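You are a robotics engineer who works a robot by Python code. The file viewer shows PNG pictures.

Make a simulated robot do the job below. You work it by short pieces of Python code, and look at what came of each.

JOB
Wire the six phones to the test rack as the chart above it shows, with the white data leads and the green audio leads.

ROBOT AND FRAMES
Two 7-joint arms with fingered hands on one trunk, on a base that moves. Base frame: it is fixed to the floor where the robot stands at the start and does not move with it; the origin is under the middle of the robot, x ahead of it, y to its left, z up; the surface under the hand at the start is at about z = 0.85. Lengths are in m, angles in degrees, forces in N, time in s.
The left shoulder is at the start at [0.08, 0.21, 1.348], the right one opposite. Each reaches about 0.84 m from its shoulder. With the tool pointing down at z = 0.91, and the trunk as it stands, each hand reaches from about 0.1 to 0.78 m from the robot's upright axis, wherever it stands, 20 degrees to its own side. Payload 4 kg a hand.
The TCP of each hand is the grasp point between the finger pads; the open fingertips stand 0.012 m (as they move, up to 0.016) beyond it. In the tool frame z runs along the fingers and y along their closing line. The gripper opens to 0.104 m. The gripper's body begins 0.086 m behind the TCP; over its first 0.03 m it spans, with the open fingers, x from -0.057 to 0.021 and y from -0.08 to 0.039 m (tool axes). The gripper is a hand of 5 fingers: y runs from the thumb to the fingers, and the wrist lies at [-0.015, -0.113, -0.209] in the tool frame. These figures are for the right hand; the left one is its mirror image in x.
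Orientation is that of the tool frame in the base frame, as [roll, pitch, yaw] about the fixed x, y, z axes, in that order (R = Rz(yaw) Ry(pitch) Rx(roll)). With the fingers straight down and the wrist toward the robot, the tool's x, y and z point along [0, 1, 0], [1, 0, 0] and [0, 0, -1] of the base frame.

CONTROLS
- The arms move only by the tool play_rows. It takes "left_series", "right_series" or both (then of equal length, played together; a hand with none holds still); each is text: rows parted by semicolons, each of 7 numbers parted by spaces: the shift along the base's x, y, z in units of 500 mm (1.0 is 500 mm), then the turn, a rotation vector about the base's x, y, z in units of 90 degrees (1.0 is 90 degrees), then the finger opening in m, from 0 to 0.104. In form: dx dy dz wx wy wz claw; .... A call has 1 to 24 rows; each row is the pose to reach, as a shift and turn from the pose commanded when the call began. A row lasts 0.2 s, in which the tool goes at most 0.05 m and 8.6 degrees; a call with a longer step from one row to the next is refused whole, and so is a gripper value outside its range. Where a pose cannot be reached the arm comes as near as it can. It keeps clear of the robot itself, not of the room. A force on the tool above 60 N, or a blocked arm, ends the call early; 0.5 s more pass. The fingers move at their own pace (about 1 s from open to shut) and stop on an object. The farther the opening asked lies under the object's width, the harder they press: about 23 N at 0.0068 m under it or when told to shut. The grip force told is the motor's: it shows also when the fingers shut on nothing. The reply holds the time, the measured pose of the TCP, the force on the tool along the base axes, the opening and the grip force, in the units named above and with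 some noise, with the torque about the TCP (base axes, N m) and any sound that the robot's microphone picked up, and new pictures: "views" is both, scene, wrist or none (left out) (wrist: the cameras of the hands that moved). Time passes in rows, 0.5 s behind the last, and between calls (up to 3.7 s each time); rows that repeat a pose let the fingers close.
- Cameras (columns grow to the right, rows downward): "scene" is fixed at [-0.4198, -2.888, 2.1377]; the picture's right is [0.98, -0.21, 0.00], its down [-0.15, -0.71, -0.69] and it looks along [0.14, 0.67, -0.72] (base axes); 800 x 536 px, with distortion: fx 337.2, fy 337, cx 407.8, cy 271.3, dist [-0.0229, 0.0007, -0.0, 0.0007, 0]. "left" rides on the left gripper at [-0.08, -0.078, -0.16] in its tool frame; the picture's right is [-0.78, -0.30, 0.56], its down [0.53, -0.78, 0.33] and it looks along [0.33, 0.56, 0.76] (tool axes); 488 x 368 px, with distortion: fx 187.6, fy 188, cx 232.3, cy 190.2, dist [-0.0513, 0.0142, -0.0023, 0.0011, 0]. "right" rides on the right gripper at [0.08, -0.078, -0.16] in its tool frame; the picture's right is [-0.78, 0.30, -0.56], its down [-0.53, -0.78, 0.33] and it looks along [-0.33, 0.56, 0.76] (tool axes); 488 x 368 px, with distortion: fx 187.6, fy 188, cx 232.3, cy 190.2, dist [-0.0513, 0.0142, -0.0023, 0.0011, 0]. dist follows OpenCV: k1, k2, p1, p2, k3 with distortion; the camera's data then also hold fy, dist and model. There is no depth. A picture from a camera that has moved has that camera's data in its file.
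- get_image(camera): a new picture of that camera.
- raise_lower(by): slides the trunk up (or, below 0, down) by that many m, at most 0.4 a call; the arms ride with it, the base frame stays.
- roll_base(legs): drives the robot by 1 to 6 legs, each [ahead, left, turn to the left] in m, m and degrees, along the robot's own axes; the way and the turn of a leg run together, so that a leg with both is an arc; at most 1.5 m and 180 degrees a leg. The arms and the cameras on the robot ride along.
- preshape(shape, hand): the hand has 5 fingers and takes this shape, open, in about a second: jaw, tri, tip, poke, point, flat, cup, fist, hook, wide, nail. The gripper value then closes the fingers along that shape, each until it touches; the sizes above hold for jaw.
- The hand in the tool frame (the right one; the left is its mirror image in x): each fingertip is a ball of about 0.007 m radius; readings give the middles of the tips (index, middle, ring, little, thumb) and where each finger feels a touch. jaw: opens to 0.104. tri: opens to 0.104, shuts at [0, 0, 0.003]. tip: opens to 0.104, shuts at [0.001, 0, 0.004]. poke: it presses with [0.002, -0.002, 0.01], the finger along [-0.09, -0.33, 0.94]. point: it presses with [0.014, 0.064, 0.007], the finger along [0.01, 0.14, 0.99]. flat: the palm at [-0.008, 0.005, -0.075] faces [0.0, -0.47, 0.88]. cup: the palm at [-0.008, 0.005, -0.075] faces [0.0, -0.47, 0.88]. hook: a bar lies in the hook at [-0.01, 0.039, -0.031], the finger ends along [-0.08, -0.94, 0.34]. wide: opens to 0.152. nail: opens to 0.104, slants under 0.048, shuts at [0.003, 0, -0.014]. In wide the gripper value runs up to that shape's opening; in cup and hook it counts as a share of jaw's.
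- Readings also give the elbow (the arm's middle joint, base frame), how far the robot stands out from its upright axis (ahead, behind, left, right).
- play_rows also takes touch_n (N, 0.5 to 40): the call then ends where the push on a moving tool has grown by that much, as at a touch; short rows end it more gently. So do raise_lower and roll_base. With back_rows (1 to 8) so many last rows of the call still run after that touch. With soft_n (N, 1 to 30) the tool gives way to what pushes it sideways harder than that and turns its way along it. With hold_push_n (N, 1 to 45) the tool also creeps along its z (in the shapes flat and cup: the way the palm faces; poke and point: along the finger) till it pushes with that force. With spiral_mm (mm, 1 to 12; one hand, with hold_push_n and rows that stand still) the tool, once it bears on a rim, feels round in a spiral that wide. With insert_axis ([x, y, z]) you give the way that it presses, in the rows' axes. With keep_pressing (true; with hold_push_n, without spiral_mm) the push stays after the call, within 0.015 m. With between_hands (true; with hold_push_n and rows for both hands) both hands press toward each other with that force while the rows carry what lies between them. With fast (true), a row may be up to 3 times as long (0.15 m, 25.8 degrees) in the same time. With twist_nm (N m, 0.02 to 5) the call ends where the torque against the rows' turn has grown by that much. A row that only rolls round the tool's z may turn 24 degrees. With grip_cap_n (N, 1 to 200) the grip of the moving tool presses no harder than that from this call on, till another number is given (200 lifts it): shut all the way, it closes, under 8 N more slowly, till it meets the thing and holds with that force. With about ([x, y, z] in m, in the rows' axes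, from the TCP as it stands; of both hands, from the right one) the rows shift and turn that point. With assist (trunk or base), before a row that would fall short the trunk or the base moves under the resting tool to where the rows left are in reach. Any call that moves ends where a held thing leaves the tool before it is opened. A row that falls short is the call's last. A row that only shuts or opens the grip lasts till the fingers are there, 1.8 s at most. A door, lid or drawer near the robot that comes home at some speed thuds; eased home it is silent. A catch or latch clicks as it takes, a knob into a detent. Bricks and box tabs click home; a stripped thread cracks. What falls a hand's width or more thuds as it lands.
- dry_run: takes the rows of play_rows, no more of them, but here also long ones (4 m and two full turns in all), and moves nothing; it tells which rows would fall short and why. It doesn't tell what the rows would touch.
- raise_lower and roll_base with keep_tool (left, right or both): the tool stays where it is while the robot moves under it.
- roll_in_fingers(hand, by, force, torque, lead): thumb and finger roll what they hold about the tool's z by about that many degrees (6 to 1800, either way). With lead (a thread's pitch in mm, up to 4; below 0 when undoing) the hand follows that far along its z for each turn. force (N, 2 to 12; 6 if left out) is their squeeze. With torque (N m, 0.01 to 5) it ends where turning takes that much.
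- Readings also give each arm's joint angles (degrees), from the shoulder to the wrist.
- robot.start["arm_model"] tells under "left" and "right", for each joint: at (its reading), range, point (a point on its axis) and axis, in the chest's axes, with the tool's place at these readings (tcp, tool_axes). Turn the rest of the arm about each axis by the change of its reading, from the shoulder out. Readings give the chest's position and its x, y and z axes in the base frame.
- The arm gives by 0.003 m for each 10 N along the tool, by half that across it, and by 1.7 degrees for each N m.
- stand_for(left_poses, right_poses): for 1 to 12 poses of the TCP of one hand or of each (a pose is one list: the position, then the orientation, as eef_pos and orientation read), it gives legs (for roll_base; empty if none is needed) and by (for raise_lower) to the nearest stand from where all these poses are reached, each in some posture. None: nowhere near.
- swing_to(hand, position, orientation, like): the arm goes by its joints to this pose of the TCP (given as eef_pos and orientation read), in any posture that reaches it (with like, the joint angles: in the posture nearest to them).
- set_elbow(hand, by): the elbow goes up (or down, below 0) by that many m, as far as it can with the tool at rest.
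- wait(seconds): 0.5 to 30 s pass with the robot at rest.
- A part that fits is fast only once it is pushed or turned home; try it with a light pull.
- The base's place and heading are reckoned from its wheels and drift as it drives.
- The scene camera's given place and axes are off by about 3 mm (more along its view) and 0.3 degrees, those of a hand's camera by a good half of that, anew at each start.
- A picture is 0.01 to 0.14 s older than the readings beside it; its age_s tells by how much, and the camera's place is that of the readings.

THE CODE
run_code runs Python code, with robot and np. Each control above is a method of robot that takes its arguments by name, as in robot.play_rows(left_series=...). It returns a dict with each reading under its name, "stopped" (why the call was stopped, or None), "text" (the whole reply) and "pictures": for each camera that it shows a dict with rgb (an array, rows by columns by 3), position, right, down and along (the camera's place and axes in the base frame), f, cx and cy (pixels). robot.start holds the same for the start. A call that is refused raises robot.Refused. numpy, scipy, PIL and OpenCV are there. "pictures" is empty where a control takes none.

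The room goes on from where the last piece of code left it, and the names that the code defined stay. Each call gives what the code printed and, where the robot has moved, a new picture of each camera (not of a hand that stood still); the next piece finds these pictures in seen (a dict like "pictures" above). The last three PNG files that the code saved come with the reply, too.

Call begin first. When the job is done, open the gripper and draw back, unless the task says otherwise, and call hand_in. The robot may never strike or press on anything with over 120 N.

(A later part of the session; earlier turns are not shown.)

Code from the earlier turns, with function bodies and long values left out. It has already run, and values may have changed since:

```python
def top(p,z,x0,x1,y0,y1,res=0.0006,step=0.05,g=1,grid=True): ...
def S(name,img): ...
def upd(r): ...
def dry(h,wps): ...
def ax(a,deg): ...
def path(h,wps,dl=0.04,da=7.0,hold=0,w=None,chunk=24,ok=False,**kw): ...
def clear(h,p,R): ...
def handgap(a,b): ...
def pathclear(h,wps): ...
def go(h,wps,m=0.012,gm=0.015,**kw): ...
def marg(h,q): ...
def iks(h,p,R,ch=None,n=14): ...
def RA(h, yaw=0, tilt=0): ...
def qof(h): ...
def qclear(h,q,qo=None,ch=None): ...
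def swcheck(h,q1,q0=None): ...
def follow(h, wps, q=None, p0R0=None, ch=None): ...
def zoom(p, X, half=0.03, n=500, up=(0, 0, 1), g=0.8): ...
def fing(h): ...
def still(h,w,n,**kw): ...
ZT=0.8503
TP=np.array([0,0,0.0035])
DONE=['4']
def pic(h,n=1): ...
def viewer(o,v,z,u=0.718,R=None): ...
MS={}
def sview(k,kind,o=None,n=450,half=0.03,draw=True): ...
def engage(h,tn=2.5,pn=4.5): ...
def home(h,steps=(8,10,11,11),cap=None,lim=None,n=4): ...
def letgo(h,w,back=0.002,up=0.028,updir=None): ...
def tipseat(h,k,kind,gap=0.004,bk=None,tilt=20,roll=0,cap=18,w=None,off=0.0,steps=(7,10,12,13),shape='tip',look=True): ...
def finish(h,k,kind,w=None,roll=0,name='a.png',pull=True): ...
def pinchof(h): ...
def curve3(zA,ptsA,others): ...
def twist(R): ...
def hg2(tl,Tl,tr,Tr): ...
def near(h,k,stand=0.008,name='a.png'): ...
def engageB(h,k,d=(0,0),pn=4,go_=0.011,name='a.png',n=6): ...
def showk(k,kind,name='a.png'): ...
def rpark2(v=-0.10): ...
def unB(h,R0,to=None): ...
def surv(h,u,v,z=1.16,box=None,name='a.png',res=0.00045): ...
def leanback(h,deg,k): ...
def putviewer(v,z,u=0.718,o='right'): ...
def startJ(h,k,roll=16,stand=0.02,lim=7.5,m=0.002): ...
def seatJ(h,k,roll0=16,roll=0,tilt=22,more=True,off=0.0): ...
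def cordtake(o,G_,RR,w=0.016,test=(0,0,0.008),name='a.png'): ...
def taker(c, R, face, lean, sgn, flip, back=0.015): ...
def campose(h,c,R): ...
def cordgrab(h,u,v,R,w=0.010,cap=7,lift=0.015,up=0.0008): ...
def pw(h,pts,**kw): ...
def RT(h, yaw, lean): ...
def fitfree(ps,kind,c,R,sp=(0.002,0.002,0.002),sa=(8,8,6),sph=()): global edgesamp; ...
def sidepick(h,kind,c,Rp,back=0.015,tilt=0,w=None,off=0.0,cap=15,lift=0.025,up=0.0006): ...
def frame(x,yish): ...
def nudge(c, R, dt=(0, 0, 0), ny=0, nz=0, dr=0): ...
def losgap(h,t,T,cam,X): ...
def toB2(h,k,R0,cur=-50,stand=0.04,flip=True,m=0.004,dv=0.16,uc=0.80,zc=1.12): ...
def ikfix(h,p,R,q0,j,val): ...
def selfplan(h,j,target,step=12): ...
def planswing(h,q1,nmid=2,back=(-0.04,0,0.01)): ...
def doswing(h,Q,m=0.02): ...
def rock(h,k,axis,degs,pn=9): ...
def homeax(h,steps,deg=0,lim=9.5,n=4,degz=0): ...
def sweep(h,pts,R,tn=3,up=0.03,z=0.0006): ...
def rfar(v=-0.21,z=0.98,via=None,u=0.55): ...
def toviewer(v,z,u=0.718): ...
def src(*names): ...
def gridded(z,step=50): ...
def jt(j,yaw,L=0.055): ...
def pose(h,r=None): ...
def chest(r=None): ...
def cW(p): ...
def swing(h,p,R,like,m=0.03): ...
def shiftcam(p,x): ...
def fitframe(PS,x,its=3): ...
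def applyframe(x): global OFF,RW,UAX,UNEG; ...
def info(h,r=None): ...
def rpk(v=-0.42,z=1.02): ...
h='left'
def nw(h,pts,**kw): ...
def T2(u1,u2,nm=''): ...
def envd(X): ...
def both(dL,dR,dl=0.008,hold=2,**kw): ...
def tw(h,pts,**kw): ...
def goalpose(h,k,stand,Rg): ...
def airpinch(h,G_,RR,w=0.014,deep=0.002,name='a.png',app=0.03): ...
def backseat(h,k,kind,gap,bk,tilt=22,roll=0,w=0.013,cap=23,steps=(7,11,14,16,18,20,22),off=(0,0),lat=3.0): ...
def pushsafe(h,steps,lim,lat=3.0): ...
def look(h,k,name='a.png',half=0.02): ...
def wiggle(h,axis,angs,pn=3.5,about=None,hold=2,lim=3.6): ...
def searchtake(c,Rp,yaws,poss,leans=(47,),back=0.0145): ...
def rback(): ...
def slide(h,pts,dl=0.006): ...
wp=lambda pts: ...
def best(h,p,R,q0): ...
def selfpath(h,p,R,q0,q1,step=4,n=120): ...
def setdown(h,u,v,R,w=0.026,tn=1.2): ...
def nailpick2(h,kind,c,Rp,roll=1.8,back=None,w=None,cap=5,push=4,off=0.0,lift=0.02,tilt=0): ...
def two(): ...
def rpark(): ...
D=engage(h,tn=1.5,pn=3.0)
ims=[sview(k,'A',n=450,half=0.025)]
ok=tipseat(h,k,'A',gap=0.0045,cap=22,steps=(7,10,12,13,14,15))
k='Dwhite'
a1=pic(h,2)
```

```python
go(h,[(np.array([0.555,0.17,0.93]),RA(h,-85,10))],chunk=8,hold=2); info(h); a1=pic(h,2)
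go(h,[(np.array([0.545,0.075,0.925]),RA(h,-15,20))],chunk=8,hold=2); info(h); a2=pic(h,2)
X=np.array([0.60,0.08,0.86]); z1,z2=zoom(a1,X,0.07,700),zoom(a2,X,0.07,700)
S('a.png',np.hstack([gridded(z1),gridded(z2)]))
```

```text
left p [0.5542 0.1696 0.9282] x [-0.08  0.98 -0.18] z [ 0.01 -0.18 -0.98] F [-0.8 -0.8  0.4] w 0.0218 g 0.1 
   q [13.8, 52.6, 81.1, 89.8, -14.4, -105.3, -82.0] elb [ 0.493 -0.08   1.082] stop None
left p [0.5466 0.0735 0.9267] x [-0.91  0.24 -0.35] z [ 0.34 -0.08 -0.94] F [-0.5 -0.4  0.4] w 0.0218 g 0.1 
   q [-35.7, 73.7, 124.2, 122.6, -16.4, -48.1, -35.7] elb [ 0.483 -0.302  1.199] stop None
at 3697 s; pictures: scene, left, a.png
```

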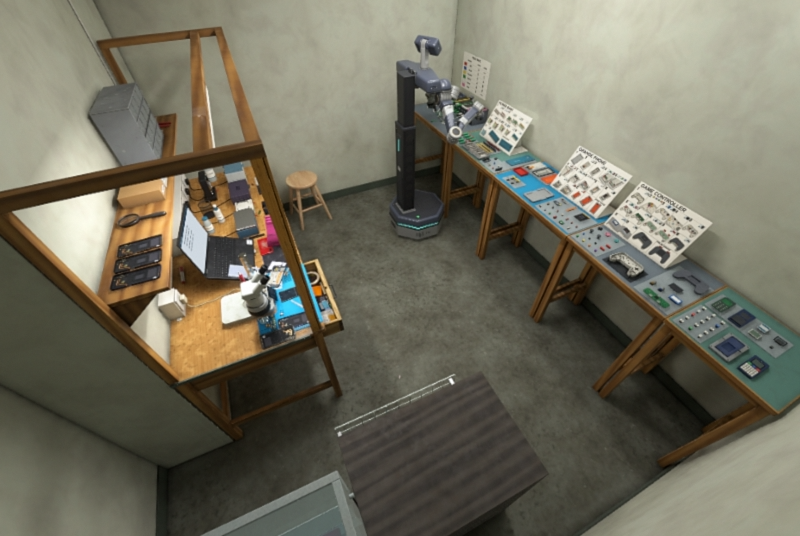

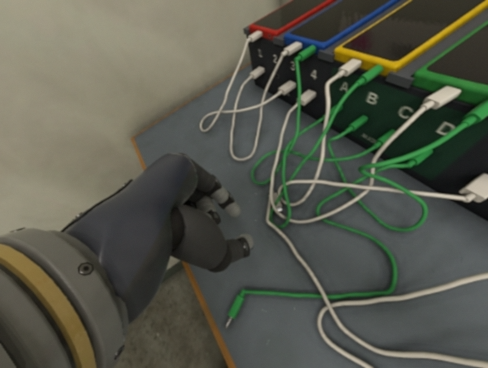

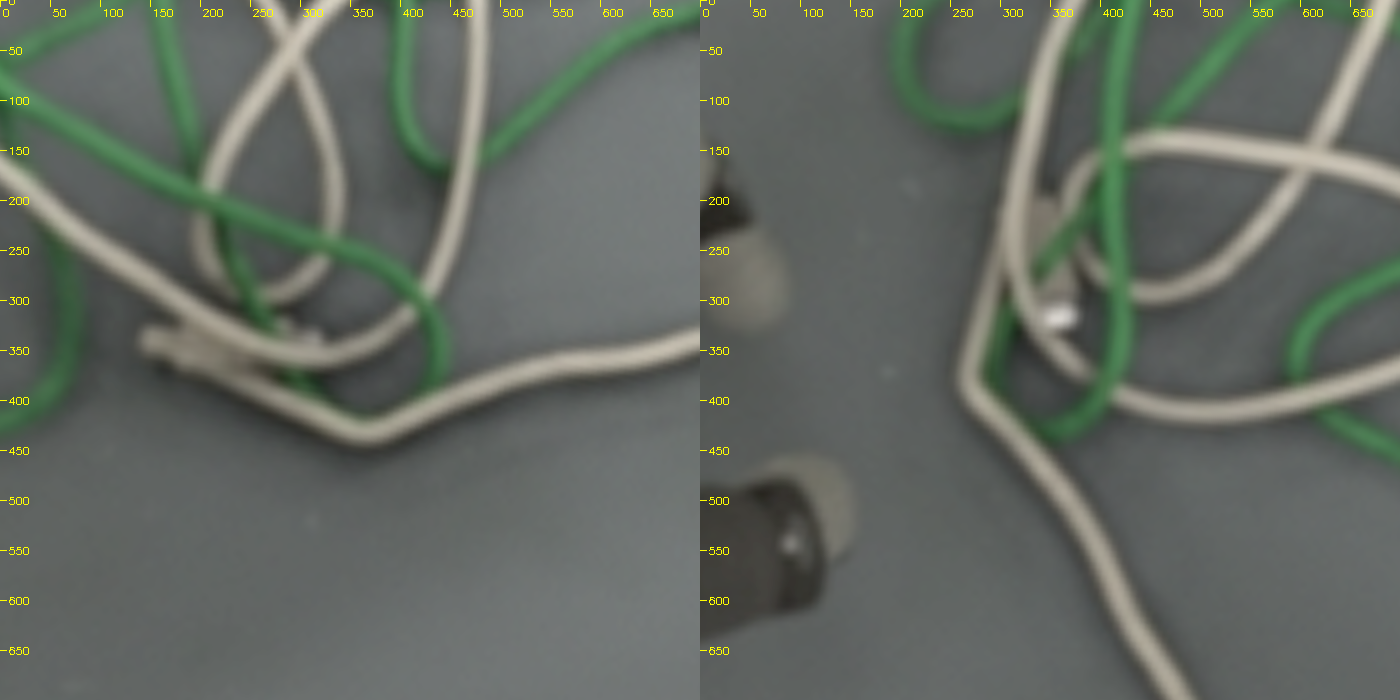

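```python
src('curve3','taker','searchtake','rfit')
T2((365,432),(268,378),'kink'); T2((308,338),(359,316),'nose'); T2((143,341),(318,195),'joint?')
T2((310,356),(318,290),'W4 loop?')
```

```text
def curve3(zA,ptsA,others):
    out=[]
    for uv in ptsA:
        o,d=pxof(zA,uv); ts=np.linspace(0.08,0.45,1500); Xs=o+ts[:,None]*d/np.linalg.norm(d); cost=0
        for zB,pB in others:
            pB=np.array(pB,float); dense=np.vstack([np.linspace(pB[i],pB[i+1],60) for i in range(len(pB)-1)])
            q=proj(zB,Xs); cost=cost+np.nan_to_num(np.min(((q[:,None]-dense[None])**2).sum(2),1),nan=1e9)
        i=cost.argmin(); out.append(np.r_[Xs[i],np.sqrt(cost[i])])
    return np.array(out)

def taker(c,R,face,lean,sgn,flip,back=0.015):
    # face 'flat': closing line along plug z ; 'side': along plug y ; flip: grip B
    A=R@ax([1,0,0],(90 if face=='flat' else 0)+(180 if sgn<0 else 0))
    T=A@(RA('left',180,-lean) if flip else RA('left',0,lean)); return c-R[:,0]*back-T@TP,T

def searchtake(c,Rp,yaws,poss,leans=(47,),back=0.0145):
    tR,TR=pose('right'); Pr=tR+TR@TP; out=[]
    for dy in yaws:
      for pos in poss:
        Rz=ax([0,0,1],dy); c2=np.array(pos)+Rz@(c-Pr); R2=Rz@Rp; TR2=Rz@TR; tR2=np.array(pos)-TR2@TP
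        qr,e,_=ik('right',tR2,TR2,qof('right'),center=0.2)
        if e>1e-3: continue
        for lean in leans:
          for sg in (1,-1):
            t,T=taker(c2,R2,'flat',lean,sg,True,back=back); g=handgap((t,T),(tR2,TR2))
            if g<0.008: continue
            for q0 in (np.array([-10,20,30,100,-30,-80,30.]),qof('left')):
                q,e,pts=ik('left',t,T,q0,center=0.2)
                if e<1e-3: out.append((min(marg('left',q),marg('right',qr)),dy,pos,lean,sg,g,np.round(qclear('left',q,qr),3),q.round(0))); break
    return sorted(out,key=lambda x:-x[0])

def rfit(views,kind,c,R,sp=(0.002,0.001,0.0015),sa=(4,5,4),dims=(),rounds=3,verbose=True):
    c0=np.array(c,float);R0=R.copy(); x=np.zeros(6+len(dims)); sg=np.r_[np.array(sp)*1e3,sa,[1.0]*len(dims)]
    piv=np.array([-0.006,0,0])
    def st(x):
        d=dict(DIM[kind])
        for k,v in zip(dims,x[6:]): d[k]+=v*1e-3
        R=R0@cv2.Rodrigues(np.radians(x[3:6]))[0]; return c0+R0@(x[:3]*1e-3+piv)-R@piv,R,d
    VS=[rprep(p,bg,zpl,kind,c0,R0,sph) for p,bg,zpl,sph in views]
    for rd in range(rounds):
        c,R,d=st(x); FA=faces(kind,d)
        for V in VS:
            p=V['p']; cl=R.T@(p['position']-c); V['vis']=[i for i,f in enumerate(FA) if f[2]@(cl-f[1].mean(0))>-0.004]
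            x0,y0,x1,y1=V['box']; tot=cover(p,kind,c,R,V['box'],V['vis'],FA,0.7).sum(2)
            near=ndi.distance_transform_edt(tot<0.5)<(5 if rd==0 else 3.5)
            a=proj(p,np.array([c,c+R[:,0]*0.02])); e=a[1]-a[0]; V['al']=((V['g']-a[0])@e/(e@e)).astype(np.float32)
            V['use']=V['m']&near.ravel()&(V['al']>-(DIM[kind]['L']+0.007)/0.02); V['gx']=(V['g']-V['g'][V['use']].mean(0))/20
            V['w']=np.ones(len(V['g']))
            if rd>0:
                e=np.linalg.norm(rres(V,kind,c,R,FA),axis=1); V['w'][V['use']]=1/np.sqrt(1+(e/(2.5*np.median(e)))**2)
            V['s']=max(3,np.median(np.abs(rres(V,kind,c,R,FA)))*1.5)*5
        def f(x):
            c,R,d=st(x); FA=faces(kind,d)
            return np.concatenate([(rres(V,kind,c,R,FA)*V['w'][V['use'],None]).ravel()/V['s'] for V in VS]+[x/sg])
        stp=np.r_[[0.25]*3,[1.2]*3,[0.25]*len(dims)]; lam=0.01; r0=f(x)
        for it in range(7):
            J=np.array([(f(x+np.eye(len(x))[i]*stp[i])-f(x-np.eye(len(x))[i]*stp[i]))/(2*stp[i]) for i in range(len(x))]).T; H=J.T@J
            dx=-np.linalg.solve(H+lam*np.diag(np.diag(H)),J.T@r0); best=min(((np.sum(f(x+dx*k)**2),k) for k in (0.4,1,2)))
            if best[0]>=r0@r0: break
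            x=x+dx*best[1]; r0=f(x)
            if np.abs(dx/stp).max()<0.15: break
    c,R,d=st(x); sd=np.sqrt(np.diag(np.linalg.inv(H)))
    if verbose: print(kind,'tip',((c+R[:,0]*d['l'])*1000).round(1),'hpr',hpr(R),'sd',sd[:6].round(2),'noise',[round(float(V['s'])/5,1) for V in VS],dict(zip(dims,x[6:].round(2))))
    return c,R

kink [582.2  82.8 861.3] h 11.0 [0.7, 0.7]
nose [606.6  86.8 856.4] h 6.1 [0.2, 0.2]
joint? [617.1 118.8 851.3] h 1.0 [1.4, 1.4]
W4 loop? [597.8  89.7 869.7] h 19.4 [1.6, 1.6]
at 3697 s; pictures: none, as the robot has not moved
```

```python
go(h,[(np.array([0.545,0.06,0.935]),RA(h,-90,0))],chunk=8,hold=2); info(h); a3=pic(h,2)
X=np.array([0.59,0.02,0.86]); z1,z2,z3=zoom(a1,X,0.12,600),zoom(a2,X,0.12,600),zoom(a3,X,0.12,600)
S('a.png',np.hstack([gridded(z1),gridded(z2),gridded(z3)]))
```

```text
left p [0.5431 0.0595 0.934 ] x [0.   1.   0.01] z [-0.01  0.01 -1.  ] F [-0.7  0.4  0.1] w 0.0218 g 0.1 
   q [-21.9, 41.9, 94.5, 115.6, -6.1, -101.5, -79.4] elb [ 0.435 -0.21   1.048] stop None
at 3700 s; pictures: scene, left, a.png
```

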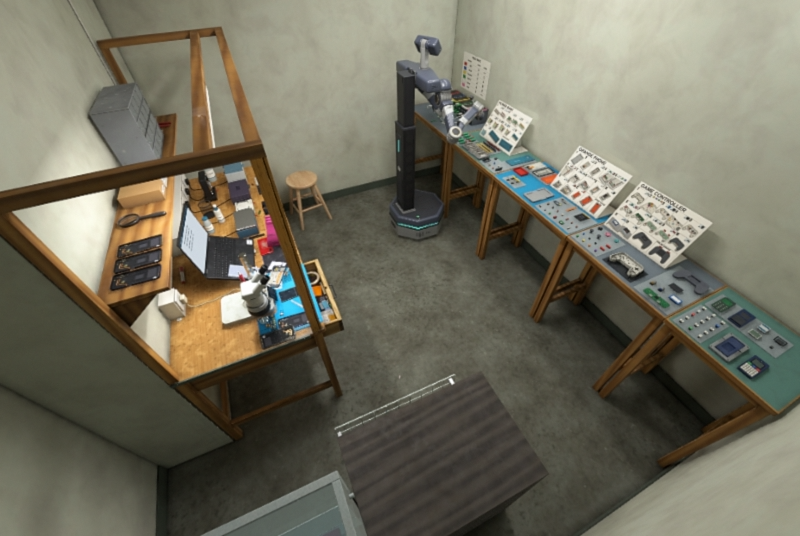

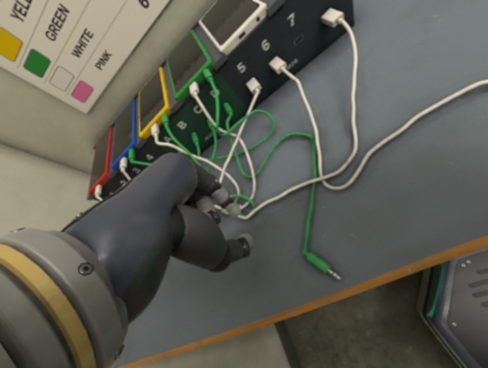

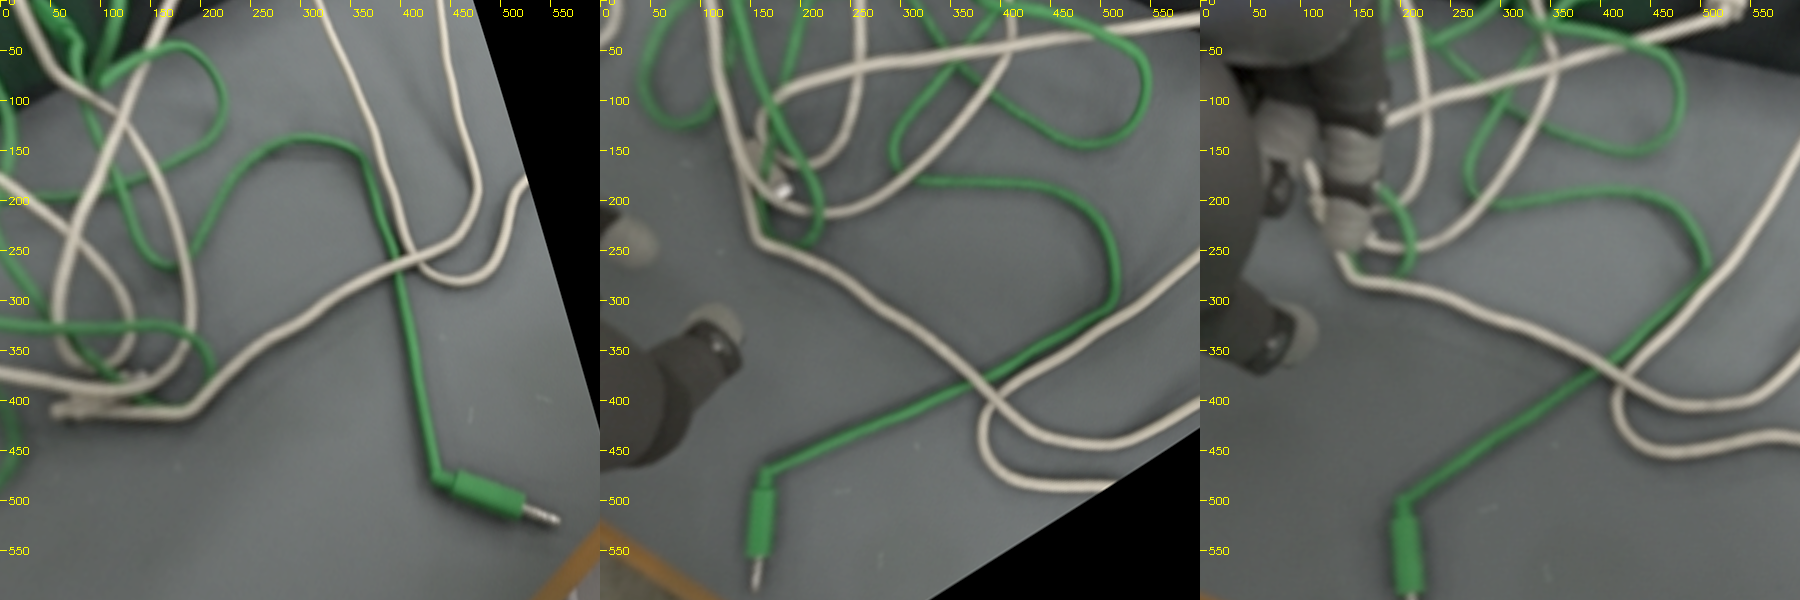

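```python
p2=[(160,240),(180,248),(200,254),(240,277),(275,305),(320,332),(360,367),(395,400),(430,432)]
p3=[(152,278),(200,286),(250,298),(290,317),(330,330),(380,355),(420,378),(460,398),(500,405)]
p1=[(190,410),(215,385),(245,355),(270,335),(300,320),(335,295),(370,275),(415,258),(455,243)]
Cv=curve3(z2,p2,[(z3,p3),(z1,p1)]); print(np.c_[Cv[:,:2]*1000,(Cv[:,2]-ZT)*1000,Cv[:,3]].round(1))
```

```text
[[582.9  82.3   9.1   6.3]
 [585.1  75.3   3.1   0.6]
 [587.6  67.5   0.3   1.3]
 [586.5  46.4   6.3   1.7]
 [583.3  27.6   9.3   1.4]
 [583.4   6.8   5.8   2. ]
 [579.  -13.8   7.4   2.5]
 [575.  -32.1   5.2   1.2]
 [571.2 -50.1   3.5   1.9]]
at 3700 s; pictures: none, as the robot has not moved
```

```python
go(h,[(np.array([0.53,0.24,1.0]),RA(h,-85,10))],chunk=8,hold=1); info(h)
o='right'; Rg=RA(o,88,32); G=np.array([0.5838,0.028,ZT+0.0085]); still(o,0.012,2,grip_cap_n=7)
wps=[(np.array([0.56,-0.15,1.0]),Rg),(G+[0,0,0.04]-Rg@TP,Rg)]; print(follow(o,wps+[(G-Rg@TP,Rg)]),pathclear(o,wps),clear(o,G-Rg@TP,Rg))
go(o,wps,chunk=8,hold=2); info(o); b1=pic(o,2)
zb=zoom(b1,G,0.06,600); S('a.png',np.hstack([gridded(zb),zoom(pic(h,2),G,0.08,600)['rgb']]))
```

```text
left p [0.5301 0.2416 0.9996] x [-0.09  0.98 -0.18] z [ 0.01 -0.18 -0.98] F [-0.4  1.2  0.4] w 0.0218 g 0.0 
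   q [31.8, 61.6, 68.5, 80.5, -18.2, -113.5, -80.5] elb [0.49  0.003 1.121] stop None
(array([-43.0045,  54.0931, -68.3462,  42.1542,   5.175 , -51.3413, 116.77  ]), np.float64(17.79010700255205)) ((np.float64(0.04), np.int64(0), 'table'), np.float64(0.14)) (np.float64(0.0), np.int64(0), 'table')
right p [0.5845 0.0271 0.9027] x [0.03 0.85 0.53] z [ 0.02  0.53 -0.85] F [ 0.3 -1.4  0.4] w 0.0101 g 0.0 
   q [-39.8, 55.5, -66.6, 50.4, 6.9, -58.0, 112.6] elb [ 0.453 -0.398  1.095] stop None
at 3709 s; pictures: scene, right, left, a.png
```

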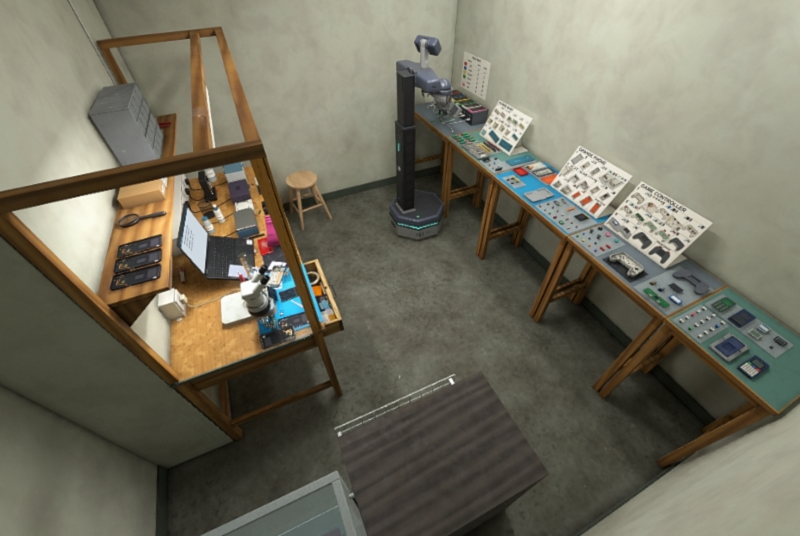

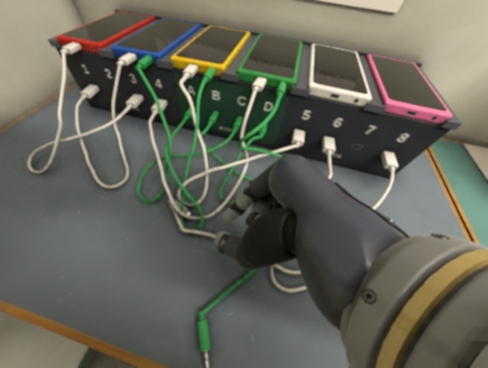

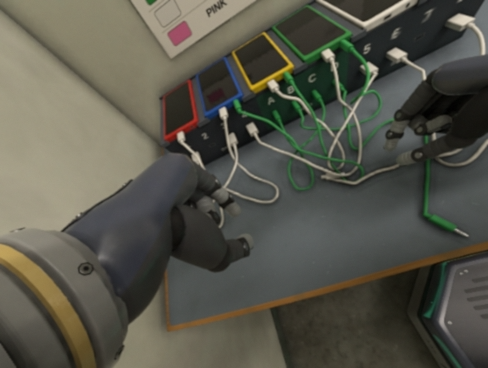

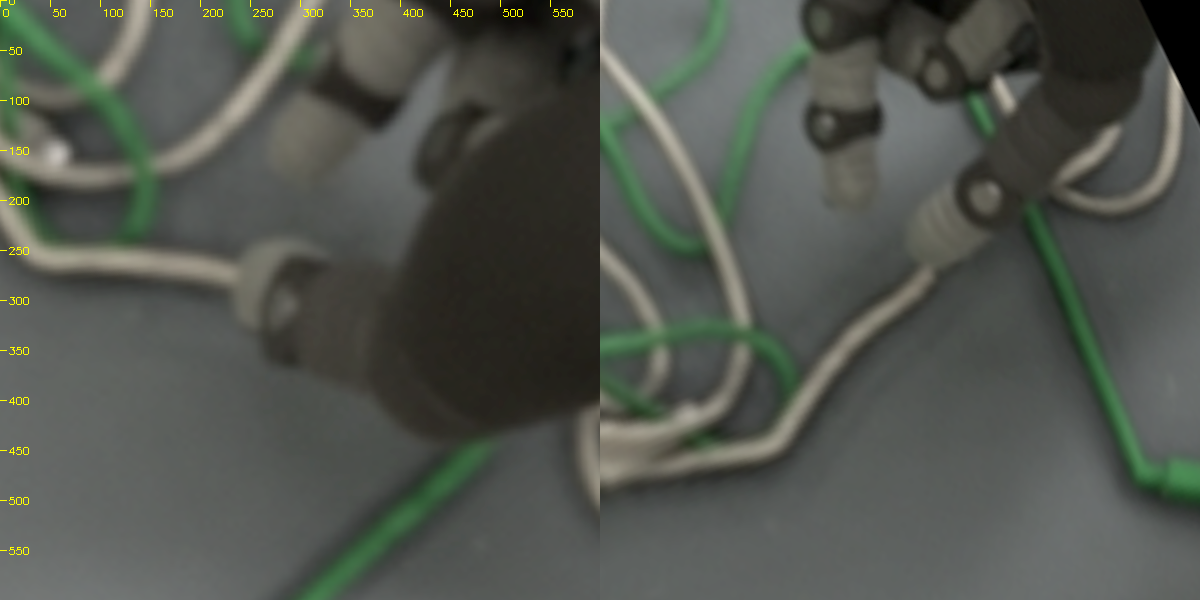

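```python
d=cordgrab(o,0.5845,0.030,Rg,w=0.010,cap=7,lift=0.010,up=0.0002)
S('a.png',np.hstack([zoom(pic(o,2),G,0.06,600)['rgb'],zoom(pic(h,2),G,0.08,600)['rgb']]))
```

```text
STOPPED stopped in row 16 (right hand): the force on the tool changed by as much as was asked; the commanded pose now lies on the row's line, as far along as the tool got
[ 1.3 -0.2 -0.1] [-0.14 -0.02  0.05]
  w 0.0094 g 0.0 idx [ 1.4 11.8  3.7] th [  0.  -13.3   2.5] touch None
[-0.13  0.25 -0.25]
  w 0.0 g 3.6 idx [1.6 4.9 4.7] th [ 0.1 -9.8  4. ] touch [None, None, None, None, [-0.0064, -0.0125, 0.012]]
  w 0.0 g 5.4 idx [2.5 5.8 4.4] th [ 0.1 -7.6  3.1] touch [None, None, None, None, [-0.0054, -0.0113, 0.0123]]
  w 0.0 g 2.9 idx [0.4 6.1 5.8] th [-1.  -8.8  3.7] touch None
tips apart 15.1
at 3720 s; pictures: scene, right, a.png
```

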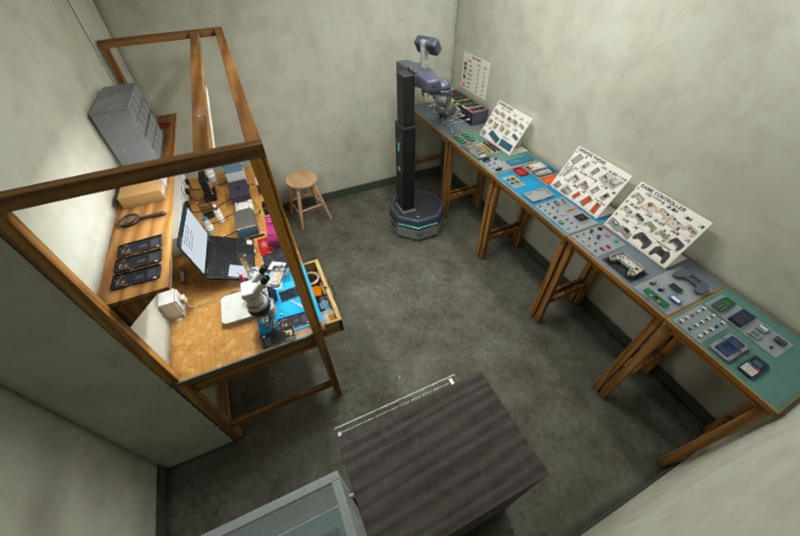

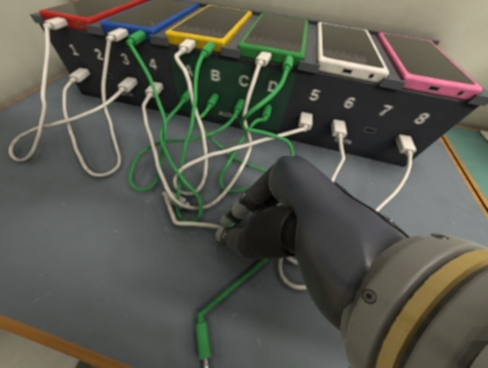

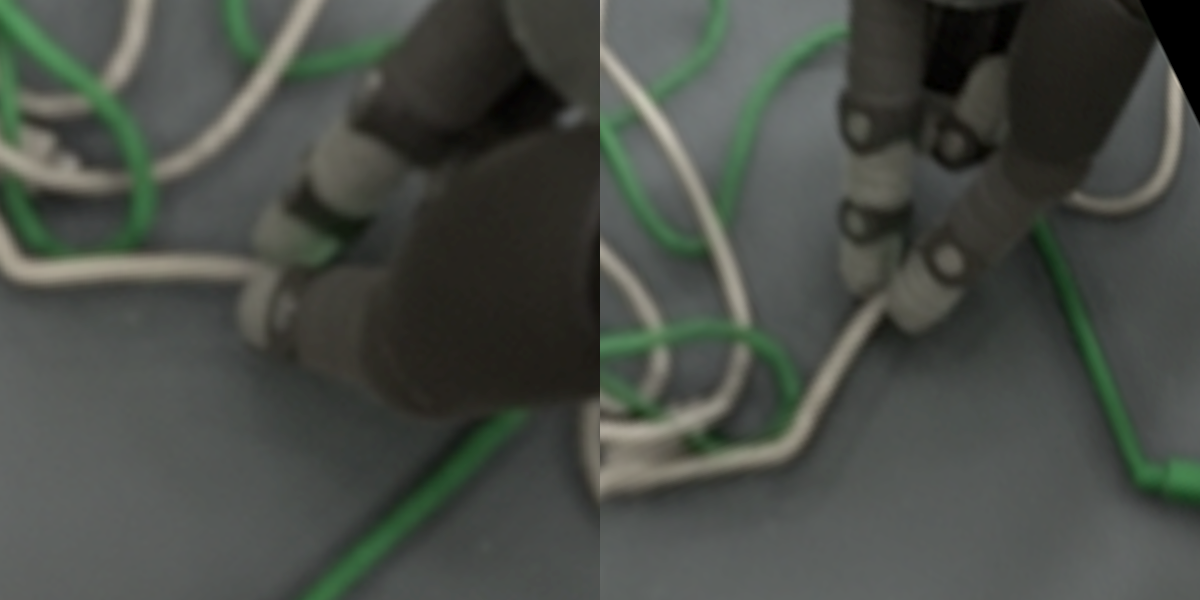

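```python
still(o,0.0,2,grip_cap_n=9); fing(o)
t0,T0=pose(o); path(o,[(t0+[-0.012,0.02,0.002],None),(t0+[-0.04,0.03,0.006],ax([0,0,1],12)@T0)],dl=0.004,da=2,hold=2); fing(o); info(o)
X=np.array([0.58,0.09,0.86]); S('a.png',np.hstack([zoom(pic(o,2),X,0.08,600)['rgb'],zoom(pic(h,2),X,0.08,600)['rgb']]))
```

```text
w 0.0 g 4.2 idx [1.5 5.4 5.3] th [-1.  -8.8  3.7] touch None
  w 0.0 g 4.1 idx [1.5 5.4 5.3] th [-1.  -8.8  3.7] touch None
right p [0.5464 0.0585 0.8794] x [-0.14  0.84  0.53] z [-0.09  0.52 -0.85] F [ 0.1 -0.2 -0.1] w 0.0 g 4.1 
   q [-43.8, 54.9, -66.9, 45.1, 10.2, -47.3, 105.1] elb [ 0.441 -0.382  1.093] stop None
at 3725 s; pictures: scene, right, a.png
```

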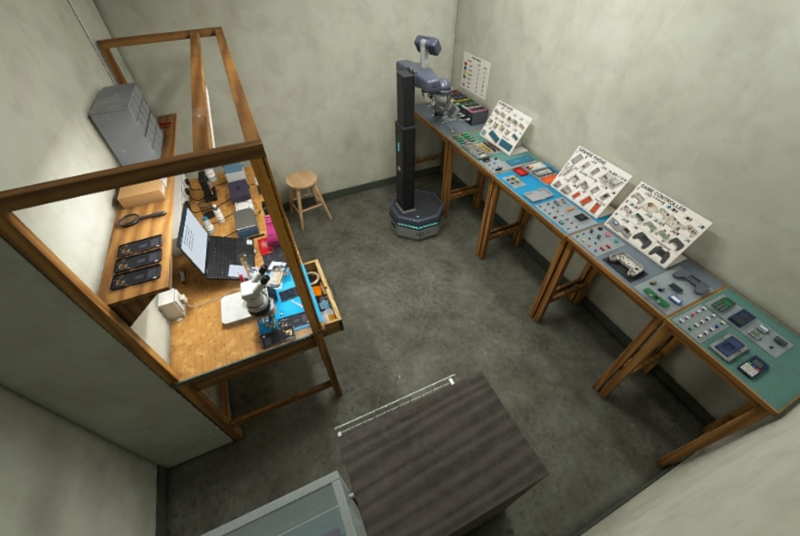

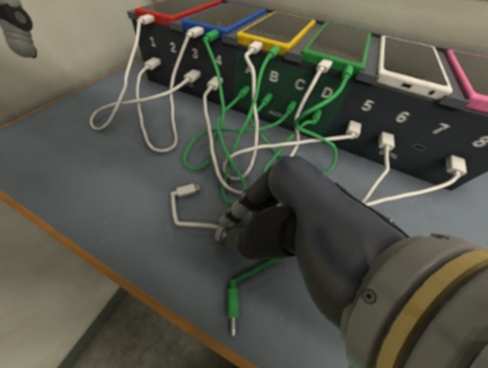

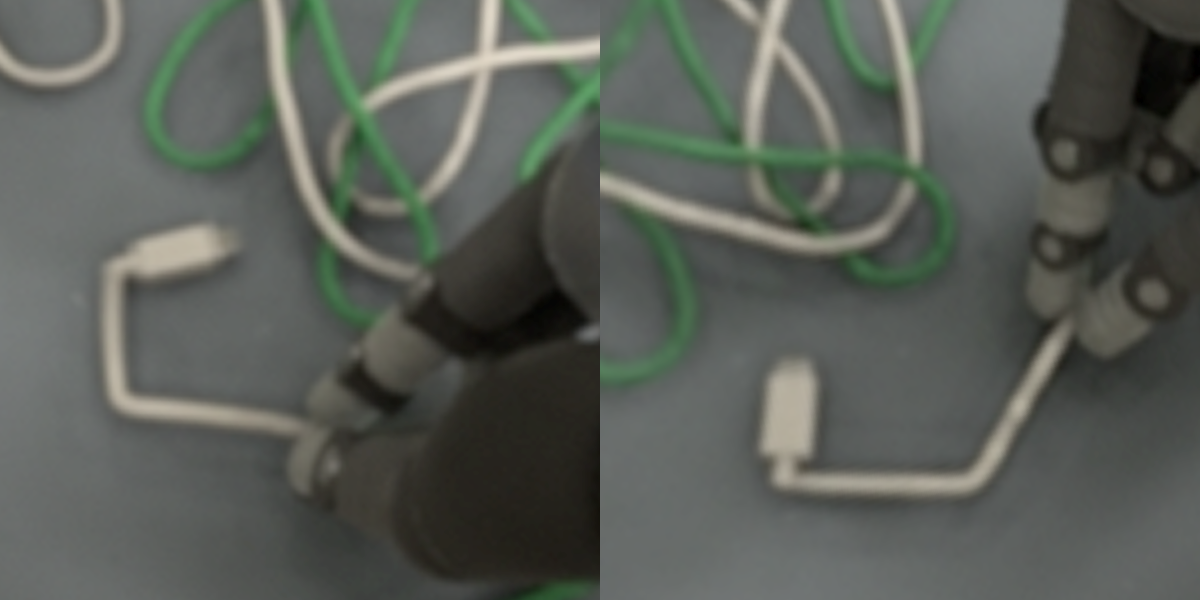

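```python
Rh=RA(o,100,30)
tw(o,[([0.54,0.04,0.93],Rh),([0.55,0.0,0.99],Rh),([0.60,-0.07,1.04],Rh)],dl=0.008,da=3,chunk=12,hold=3,m=0.004); fing(o); info(o)
X=pinchof(o)+[0,0.05,-0.04]; b1=pic(o,2); a1=pic(h,2); z1,z2=zoom(b1,X,0.09,600),zoom(a1,X,0.09,600); S('a.png',np.hstack([gridded(z1),gridded(z2)]))
```

```text
Traceback (most recent call last):
  File "code516", line 2, in <module>
    tw(o,[([0.54,0.04,0.93],Rh),([0.55,0.0,0.99],Rh),([0.60,-0.07,1.04],Rh)],dl=0.008,da=3,chunk=12,hold=3,m=0.004); fing(o); info(o)
    ~~^^^^^^^^^^^^^^^^^^^^^^^^^^^^^^^^^^^^^^^^^^^^^^^^^^^^^^^^^^^^^^^^^^^^^^^^^^^^^^^^^^^^^^^^^^^^^^^^^^^^^^^^^^^^^
  File "code371", line 1, in tw
    def tw(h,pts,**kw): return go(h,[(np.array(p_,float)-R_@TP,R_) for p_,R_ in pts],**kw)
                               ~~^^^^^^^^^^^^^^^^^^^^^^^^^^^^^^^^^^^^^^^^^^^^^^^^^^^^^^^^^
  File "code10", line 36, in go
    if 'every row is in reach' not in t: raise Abort(t)
                                         ^^^^^^^^^^^^^^
Abort: right hand would fall short: row 1 (row 1: the arm would meet the other arm; short by 0.012 m and 0.0 degrees; another posture of the arm reaches the last pose; with assist the robot looks for a place from which the rows are in reach)
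right fingertips at the last pose, as now bent (base frame): [[0.606, 0.059, 1.039], [0.613, 0.02, 1.086], [0.617, 0.003, 1.084], [0.621, -0.009, 1.084], [0.594, 0.052, 1.039]]
at 3725 s; pictures: scene
```

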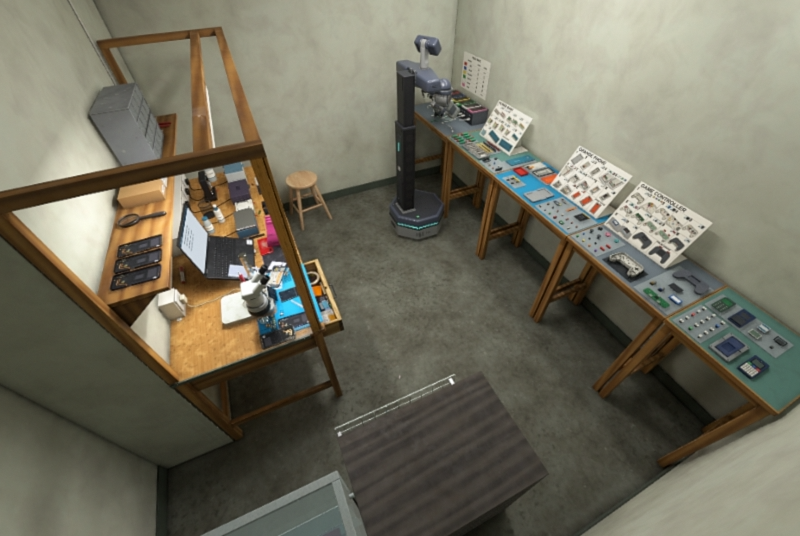

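```python
print(qclear(h,qof(h))); info(h)
for pts in ([([0.55,0.0,0.90],Rh),([0.57,-0.06,0.94],Rh),([0.60,-0.10,0.99],Rh)],):
    wps=[(np.array(p_)-R_@TP,R_) for p_,R_ in pts]; print(dry(o,wps)[:200])
    for i in range(1,4): q,mm=follow(o,wps[:i]); print(q.round(0),np.round(qclear(o,q),3))
for mg,q,e in iks(h,np.array([0.53,0.26,1.0]),RA(h,-85,10),n=20): print(round(mg),q.round(0),e.round(3),np.round(qclear(h,q),3))
```

```text
(np.float64(0.13815216116508078), np.float64(-0.02940020569103978))
left p [0.5316 0.2408 0.9991] x [-0.09  0.98 -0.18] z [ 0.01 -0.18 -0.98] F [-0.4 -0.4 -0.2] w 0.0218 g 0.0 
   q [31.5, 61.5, 68.5, 81.0, -18.2, -113.7, -80.5] elb [0.49  0.001 1.122] stop None
every row is in reach
right fingertips at the last pose, as now bent (base frame): [[0.612, 0.03, 0.989], [0.62, -0.01, 1.036], [0.623, -0.027, 1.034], [0.627, -0.039, 1.034], [0.6, 0.023, 0.989]]
[-30.  51. -70.  64.  10. -57. 100.] [ 0.041 -0.041]
[-16.  48. -71.  80.  13. -63.  92.] [ 0.081 -0.001]
[ -8.  52. -70.  88.  20. -68.  85.] [0.128 0.049]
25 [ 34.  95. 111.  76. 114.  90.  75.] [0.515 0.037 1.304] [0.119 0.134]
21 [  33.   91.  105.   76.  -61.  -94. -103.] [0.521 0.031 1.279] [0.119 0.117]
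18 [  86.   46.  -27.   76. -124.   97.  142.] [0.264 0.09  1.05 ] [0.119 0.114]
16 [ 83.  45. -22.  76.  52. -99. -39.] [0.275 0.085 1.046] [0.119 0.104]
10 [  72.   44.   -3.   76.   41. -105.  -45.] [0.318 0.068 1.039] [0.119 0.068]
7 [ -77.  -59.  120.   76. -101.   81.  149.] [0.188 0.127 1.105] [0.119 0.149]
7 [-77. -59. 120.  76.  79. -80. -31.] [0.187 0.128 1.106] [0.119 0.149]
4 [  55.   46.   24.   76.   22. -111.  -55.] [0.381 0.046 1.047] [0.119 0.001]
at 3725 s; pictures: scene
```

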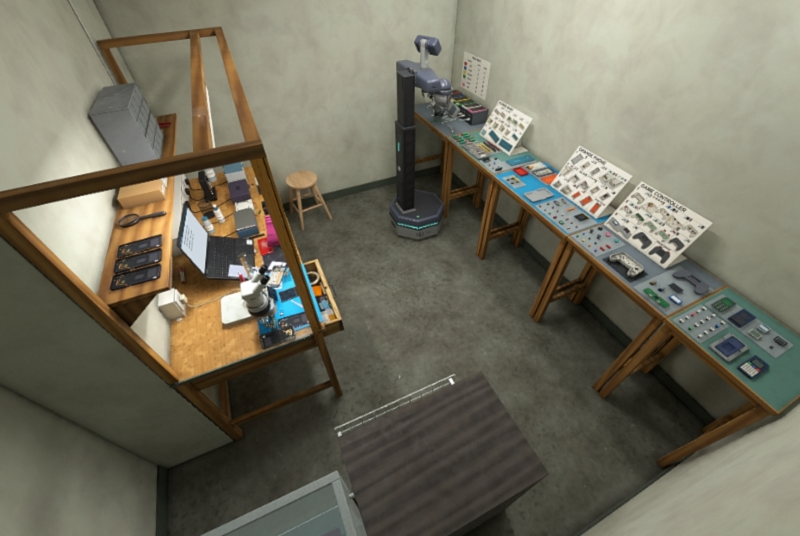

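```python
upd(robot.set_elbow(hand=h,by=0.16)); info(h); print(qclear(h,qof(h))); fing(o)
assert qclear(h,qof(h))[1]>0.04
tw(o,[([0.54,0.035,0.905],Rh),([0.55,-0.02,0.96],Rh),([0.60,-0.09,1.02],Rh)],dl=0.008,da=3,chunk=12,hold=3,m=0.004); fing(o); info(o); print(qclear(h,qof(h)))
X=pinchof(o)+[0,0.05,-0.04]; b1=pic(o,2); a1=pic(h,2); z1,z2=zoom(b1,X,0.09,600),zoom(a1,X,0.09,600); S('a.png',np.hstack([gridded(z1),gridded(z2)]))
```

```text
left p [0.5318 0.2413 0.9992] x [-0.09  0.98 -0.18] z [ 0.02 -0.18 -0.98] F [-0.6 -0.7  0.5] w 0.0218 g 0.1 
   q [30.0, 92.6, 106.1, 81.1, -61.8, -94.0, -104.5] elb [0.529 0.016 1.285] stop None
(np.float64(0.13953177826726826), np.float64(0.11982932548371245))
  w 0.0 g 4.3 idx [1.5 5.4 5.3] th [-1.  -8.8  3.7] touch None
  w 0.0 g 4.0 idx [1.5 5.4 5.3] th [-1.  -8.8  3.7] touch None
right p [ 0.5995 -0.0929  1.0224] x [-0.15  0.85  0.5 ] z [-0.08  0.49 -0.87] F [0.  0.2 1.1] w 0.0 g 4.0 
   q [-10.0, 55.9, -67.6, 88.5, 22.8, -72.0, 85.4] elb [ 0.494 -0.512  1.098] stop None
(np.float64(0.13740240995331537), np.float64(0.04829927042513085))
at 3734 s; pictures: scene, right, a.png
```

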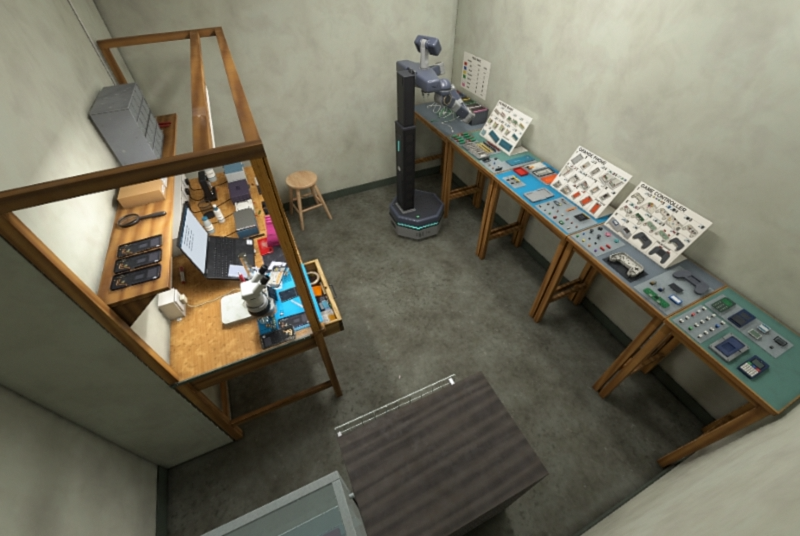

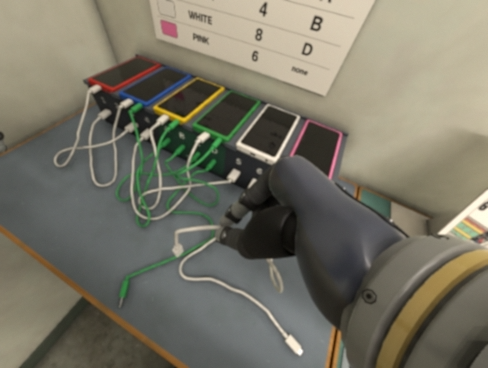

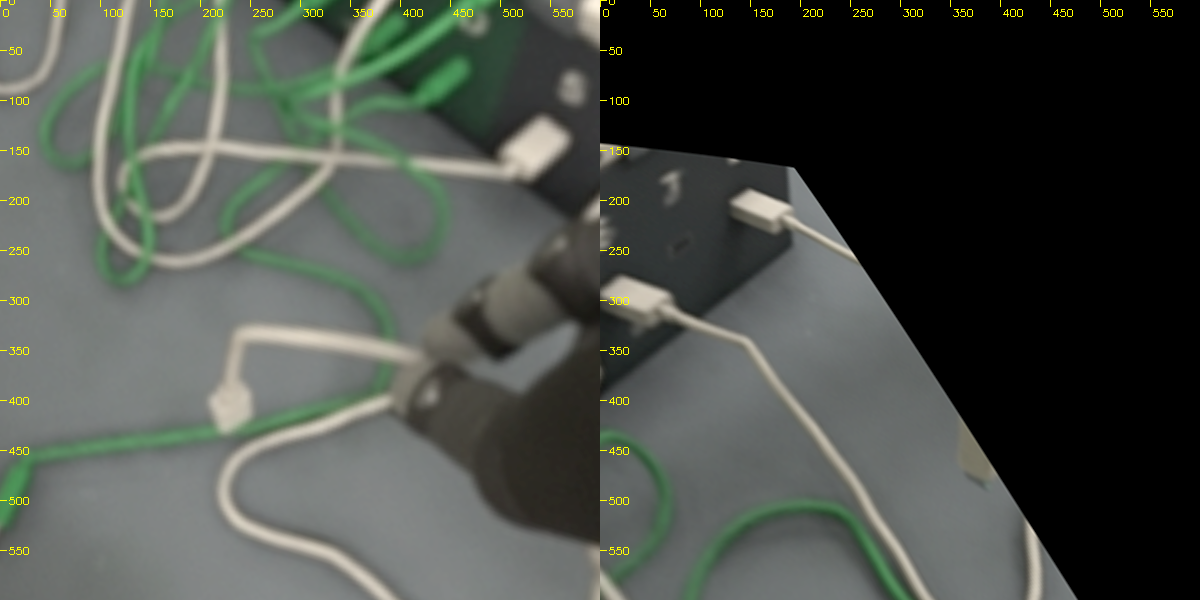

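```python
pv,Rv=viewer('left',0.17,0.975,0.63); print(pv,Rv.round(2),clear(h,pv,Rv),handgap((pv,Rv),pose(o)))
for mg,q,e in iks(h,pv,Rv,n=20): print(round(mg),q.round(0),e.round(3),np.round(qclear(h,q),3))
pe,Re=np.array([0.55,0.26,1.02]),RA(h,-80,35)
print(follow(h,[(pe,Re)]),dry(h,[(pe,Re)])[:40])
q0,_=follow(h,[(pe,Re)]); q1,e,el=best(h,pe,Re,[75,40,-15,85,45,-90,-30]); SP=selfpath(h,pe,Re,q0,q1)
for q in SP[::6]: print(q.round(0),round(marg(h,q)),np.round(qclear(h,q),3))
print(q1.round(0),follow(h,[(pv,Rv)],q=q1,p0R0=(pe,Re)))
```

```text
[0.5288 0.0077 0.9913] [[-0.99 -0.03 -0.14]
 [ 0.13 -0.54 -0.83]
 [-0.05 -0.84  0.54]] (np.float64(0.064), np.int64(8), 'table') 0.096
0 [  75.   63. -111.   41.  -29.  115. -133.] [0.313 0.15  1.138] [0.064 0.096]
0 [-105.  -62.   70.   41.  -30.  115. -133.] [0.311 0.15  1.136] [0.064 0.096]
0 [  75.   62. -110.   41.  150. -115.   47.] [0.311 0.15  1.136] [0.064 0.096]
(array([  47.5127,   90.6207,  113.1593,   53.7116,  -65.5881, -102.3691,  -78.2974]), np.float64(12.630857880526179)) every row is in reach
left fingertips at
[  48.   91.  113.   54.  -66. -102.  -78.] 13 [0.049 0.106]
[  45.   83.   99.   54.  -50. -109.  -74.] 6 [0.049 0.092]
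[  45.   76.   84.   54.  -33. -113.  -68.] 2 [0.049 0.087]
[  46.   73.   78.   54.  -26. -115.  -65.] 0 [0.049 0.089]
[  46.   73.   78.   54.  -26. -115.  -65.] 0 [0.049 0.089]
[  46.   73.   78.   54.  -26. -115.  -65.] 0 [0.049 0.089]
[  46.   73.   78.   54.  -26. -115.  -65.] 0 [0.049 0.089]
[  46.   73.   78.   54.  -26. -115.  -65.] 0 [0.049 0.089]
[  46.   73.   78.   54.  -26. -115.  -65.] 0 [0.049 0.089]
[  46.   73.   78.   54.  -26. -115.  -65.] 0 [0.049 0.089]
[  46.   73.   78.   54.  -26. -115.  -65.] 0 [0.049 0.089]
[  46.   73.   78.   54.  -26. -115.  -65.] 0 [0.049 0.089]
[  46.   73.   78.   54.  -26. -115.  -65.] 0 [0.049 0.089]
[  46.   73.   78.   54.  -26. -115.  -65.] 0 [0.049 0.089]
[  46.   73.   78.   54.  -26. -115.  -65.] 0 [0.049 0.089]
[  46.   73.   78.   54.  -26. -115.  -65.] 0 [0.049 0.089]
[  46.   73.   78.   54.  -26. -115.  -65.] 0 [0.049 0.089]
[  46.   73.   78.   54.  -26. -115.  -65.] 0 [0.049 0.089]
[  46.   73.   78.   54.  -26. -115.  -65.] 0 [0.049 0.089]
[  46.   73.   78.   54.  -26. -115.  -65.] 0 [0.049 0.089]
[  46.   73.   78.   54.  -26. -115.  -65.] 0 [0.049 0.089]
[ 88.  58. -37.  54.  81. -95. -28.] (array([  74.866 ,   62.2283, -109.5208,   41.1664,  150.2057, -115.    ,   47.2156]), np.float64(0.0))
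at 3734 s; pictures: scene
```

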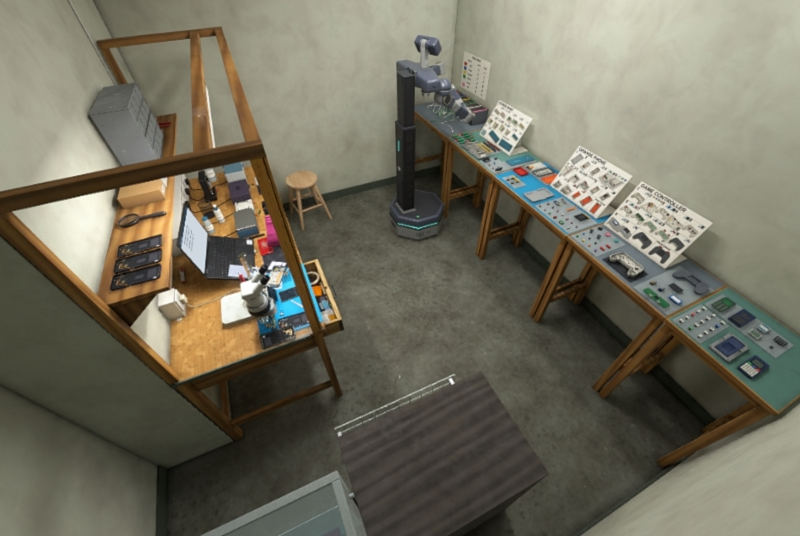

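```python
zt=np.array([0.57,-0.73,-0.38]); zt/=np.linalg.norm(zt); xt=np.array([-0.26,0.28,-0.92]); xt-=zt*(xt@zt); xt/=np.linalg.norm(xt); Tt=np.c_[xt,np.cross(zt,xt),zt]
pe=np.array([0.55,0.13,1.02]); q1,e,el=best(h,pe,Tt,[70,-2,-10,104,67,-78,5]); print(q1.round(0),e,el.round(2),qclear(h,q1))
Q=planswing(h,q1,nmid=2,back=(-0.01,0.04,0.03))
```

```text
[ 73.  16.   4.  93.  71. -96.   5.] 6.872289388524175e-07 [ 0.28 -0.06  0.98] (np.float64(0.13651282184081792), np.float64(0.15925020063211448))
[  23.   68.   76.   91.  -25. -109.  -66.] (array([0.137, 0.01 ]), array([0.52, 0.23, 1.  ]), array([0.55, 0.25, 1.04])) turn 20
[  41.   32.   51.   95.   43. -109.  -15.] (array([0.112, 0.012]), array([0.54, 0.19, 1.04]), array([0.55, 0.24, 1.04])) turn 52
[ 73.  16.   4.  93.  71. -96.   5.] (array([0.111, 0.126]), array([0.54, 0.13, 1.02]), array([0.55, 0.19, 1.04])) turn 66
at 3734 s; pictures: none, as the robot has not moved
```

```python
tw(o,[([0.61,-0.16,1.02],Rh)],dl=0.008,da=3,chunk=12,hold=1,m=0.004); fing(o)
q0=qof(h)
for q in Q: c_=swcheck(h,q,q0); print(c_[0]); assert c_[0][1]>0.03; q0=q
doswing(h,Q); info(h)
tw(o,[([0.61,-0.08,1.03],Rh)],dl=0.008,da=3,chunk=12,hold=4,m=0.004); fing(o)
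X=pinchof(o)+[-0.01,0.065,-0.065]; b1=pic(o,2); a1=pic(h,2); z1,z2=zoom(b1,X,0.09,600),zoom(a1,X,0.09,600); S('a.png',np.hstack([gridded(z1),gridded(z2)]))
```

```text
w 0.0 g 4.0 idx [1.5 5.4 5.3] th [-1.  -8.8  3.7] touch None
[0.138 0.075]
[0.114 0.075]
[0.114 0.161]
[  23.   71.   78.   92.  -28. -109.  -68.]
Traceback (most recent call last):
  File "code521", line 4, in <module>
    doswing(h,Q); info(h)
    ~~~~~~~^^^^^
  File "code296", line 3, in doswing
    t,T=fk(h,q,chest())[:2]; swing(h,t,T,q,m=m); print(qof(h).round(0))
                             ~~~~~^^^^^^^^^^^^^
  File "code339", line 16, in swing
    r=upd(robot.swing_to(hand=h,position=list(map(float,RW@(np.asarray(p)-OFF))),orientation=list(map(float,Rot.from_matrix(RW@R).as_euler('xyz',degrees=True))),like=list(map(float,like))))
          ~~~~~~~~~~~~~~^^^^^^^^^^^^^^^^^^^^^^^^^^^^^^^^^^^^^^^^^^^^^^^^^^^^^^^^^^^^^^^^^^^^^^^^^^^^^^^^^^^^^^^^^^^^^^^^^^^^^^^^^^^^^^^^^^^^^^^^^^^^^^^^^^^^^^^^^^^^^^^^^^^^^^^^^^^^^^^^^^^^
Refused: it found no way there; nothing moved
at 3739 s; pictures: scene, right, left
```

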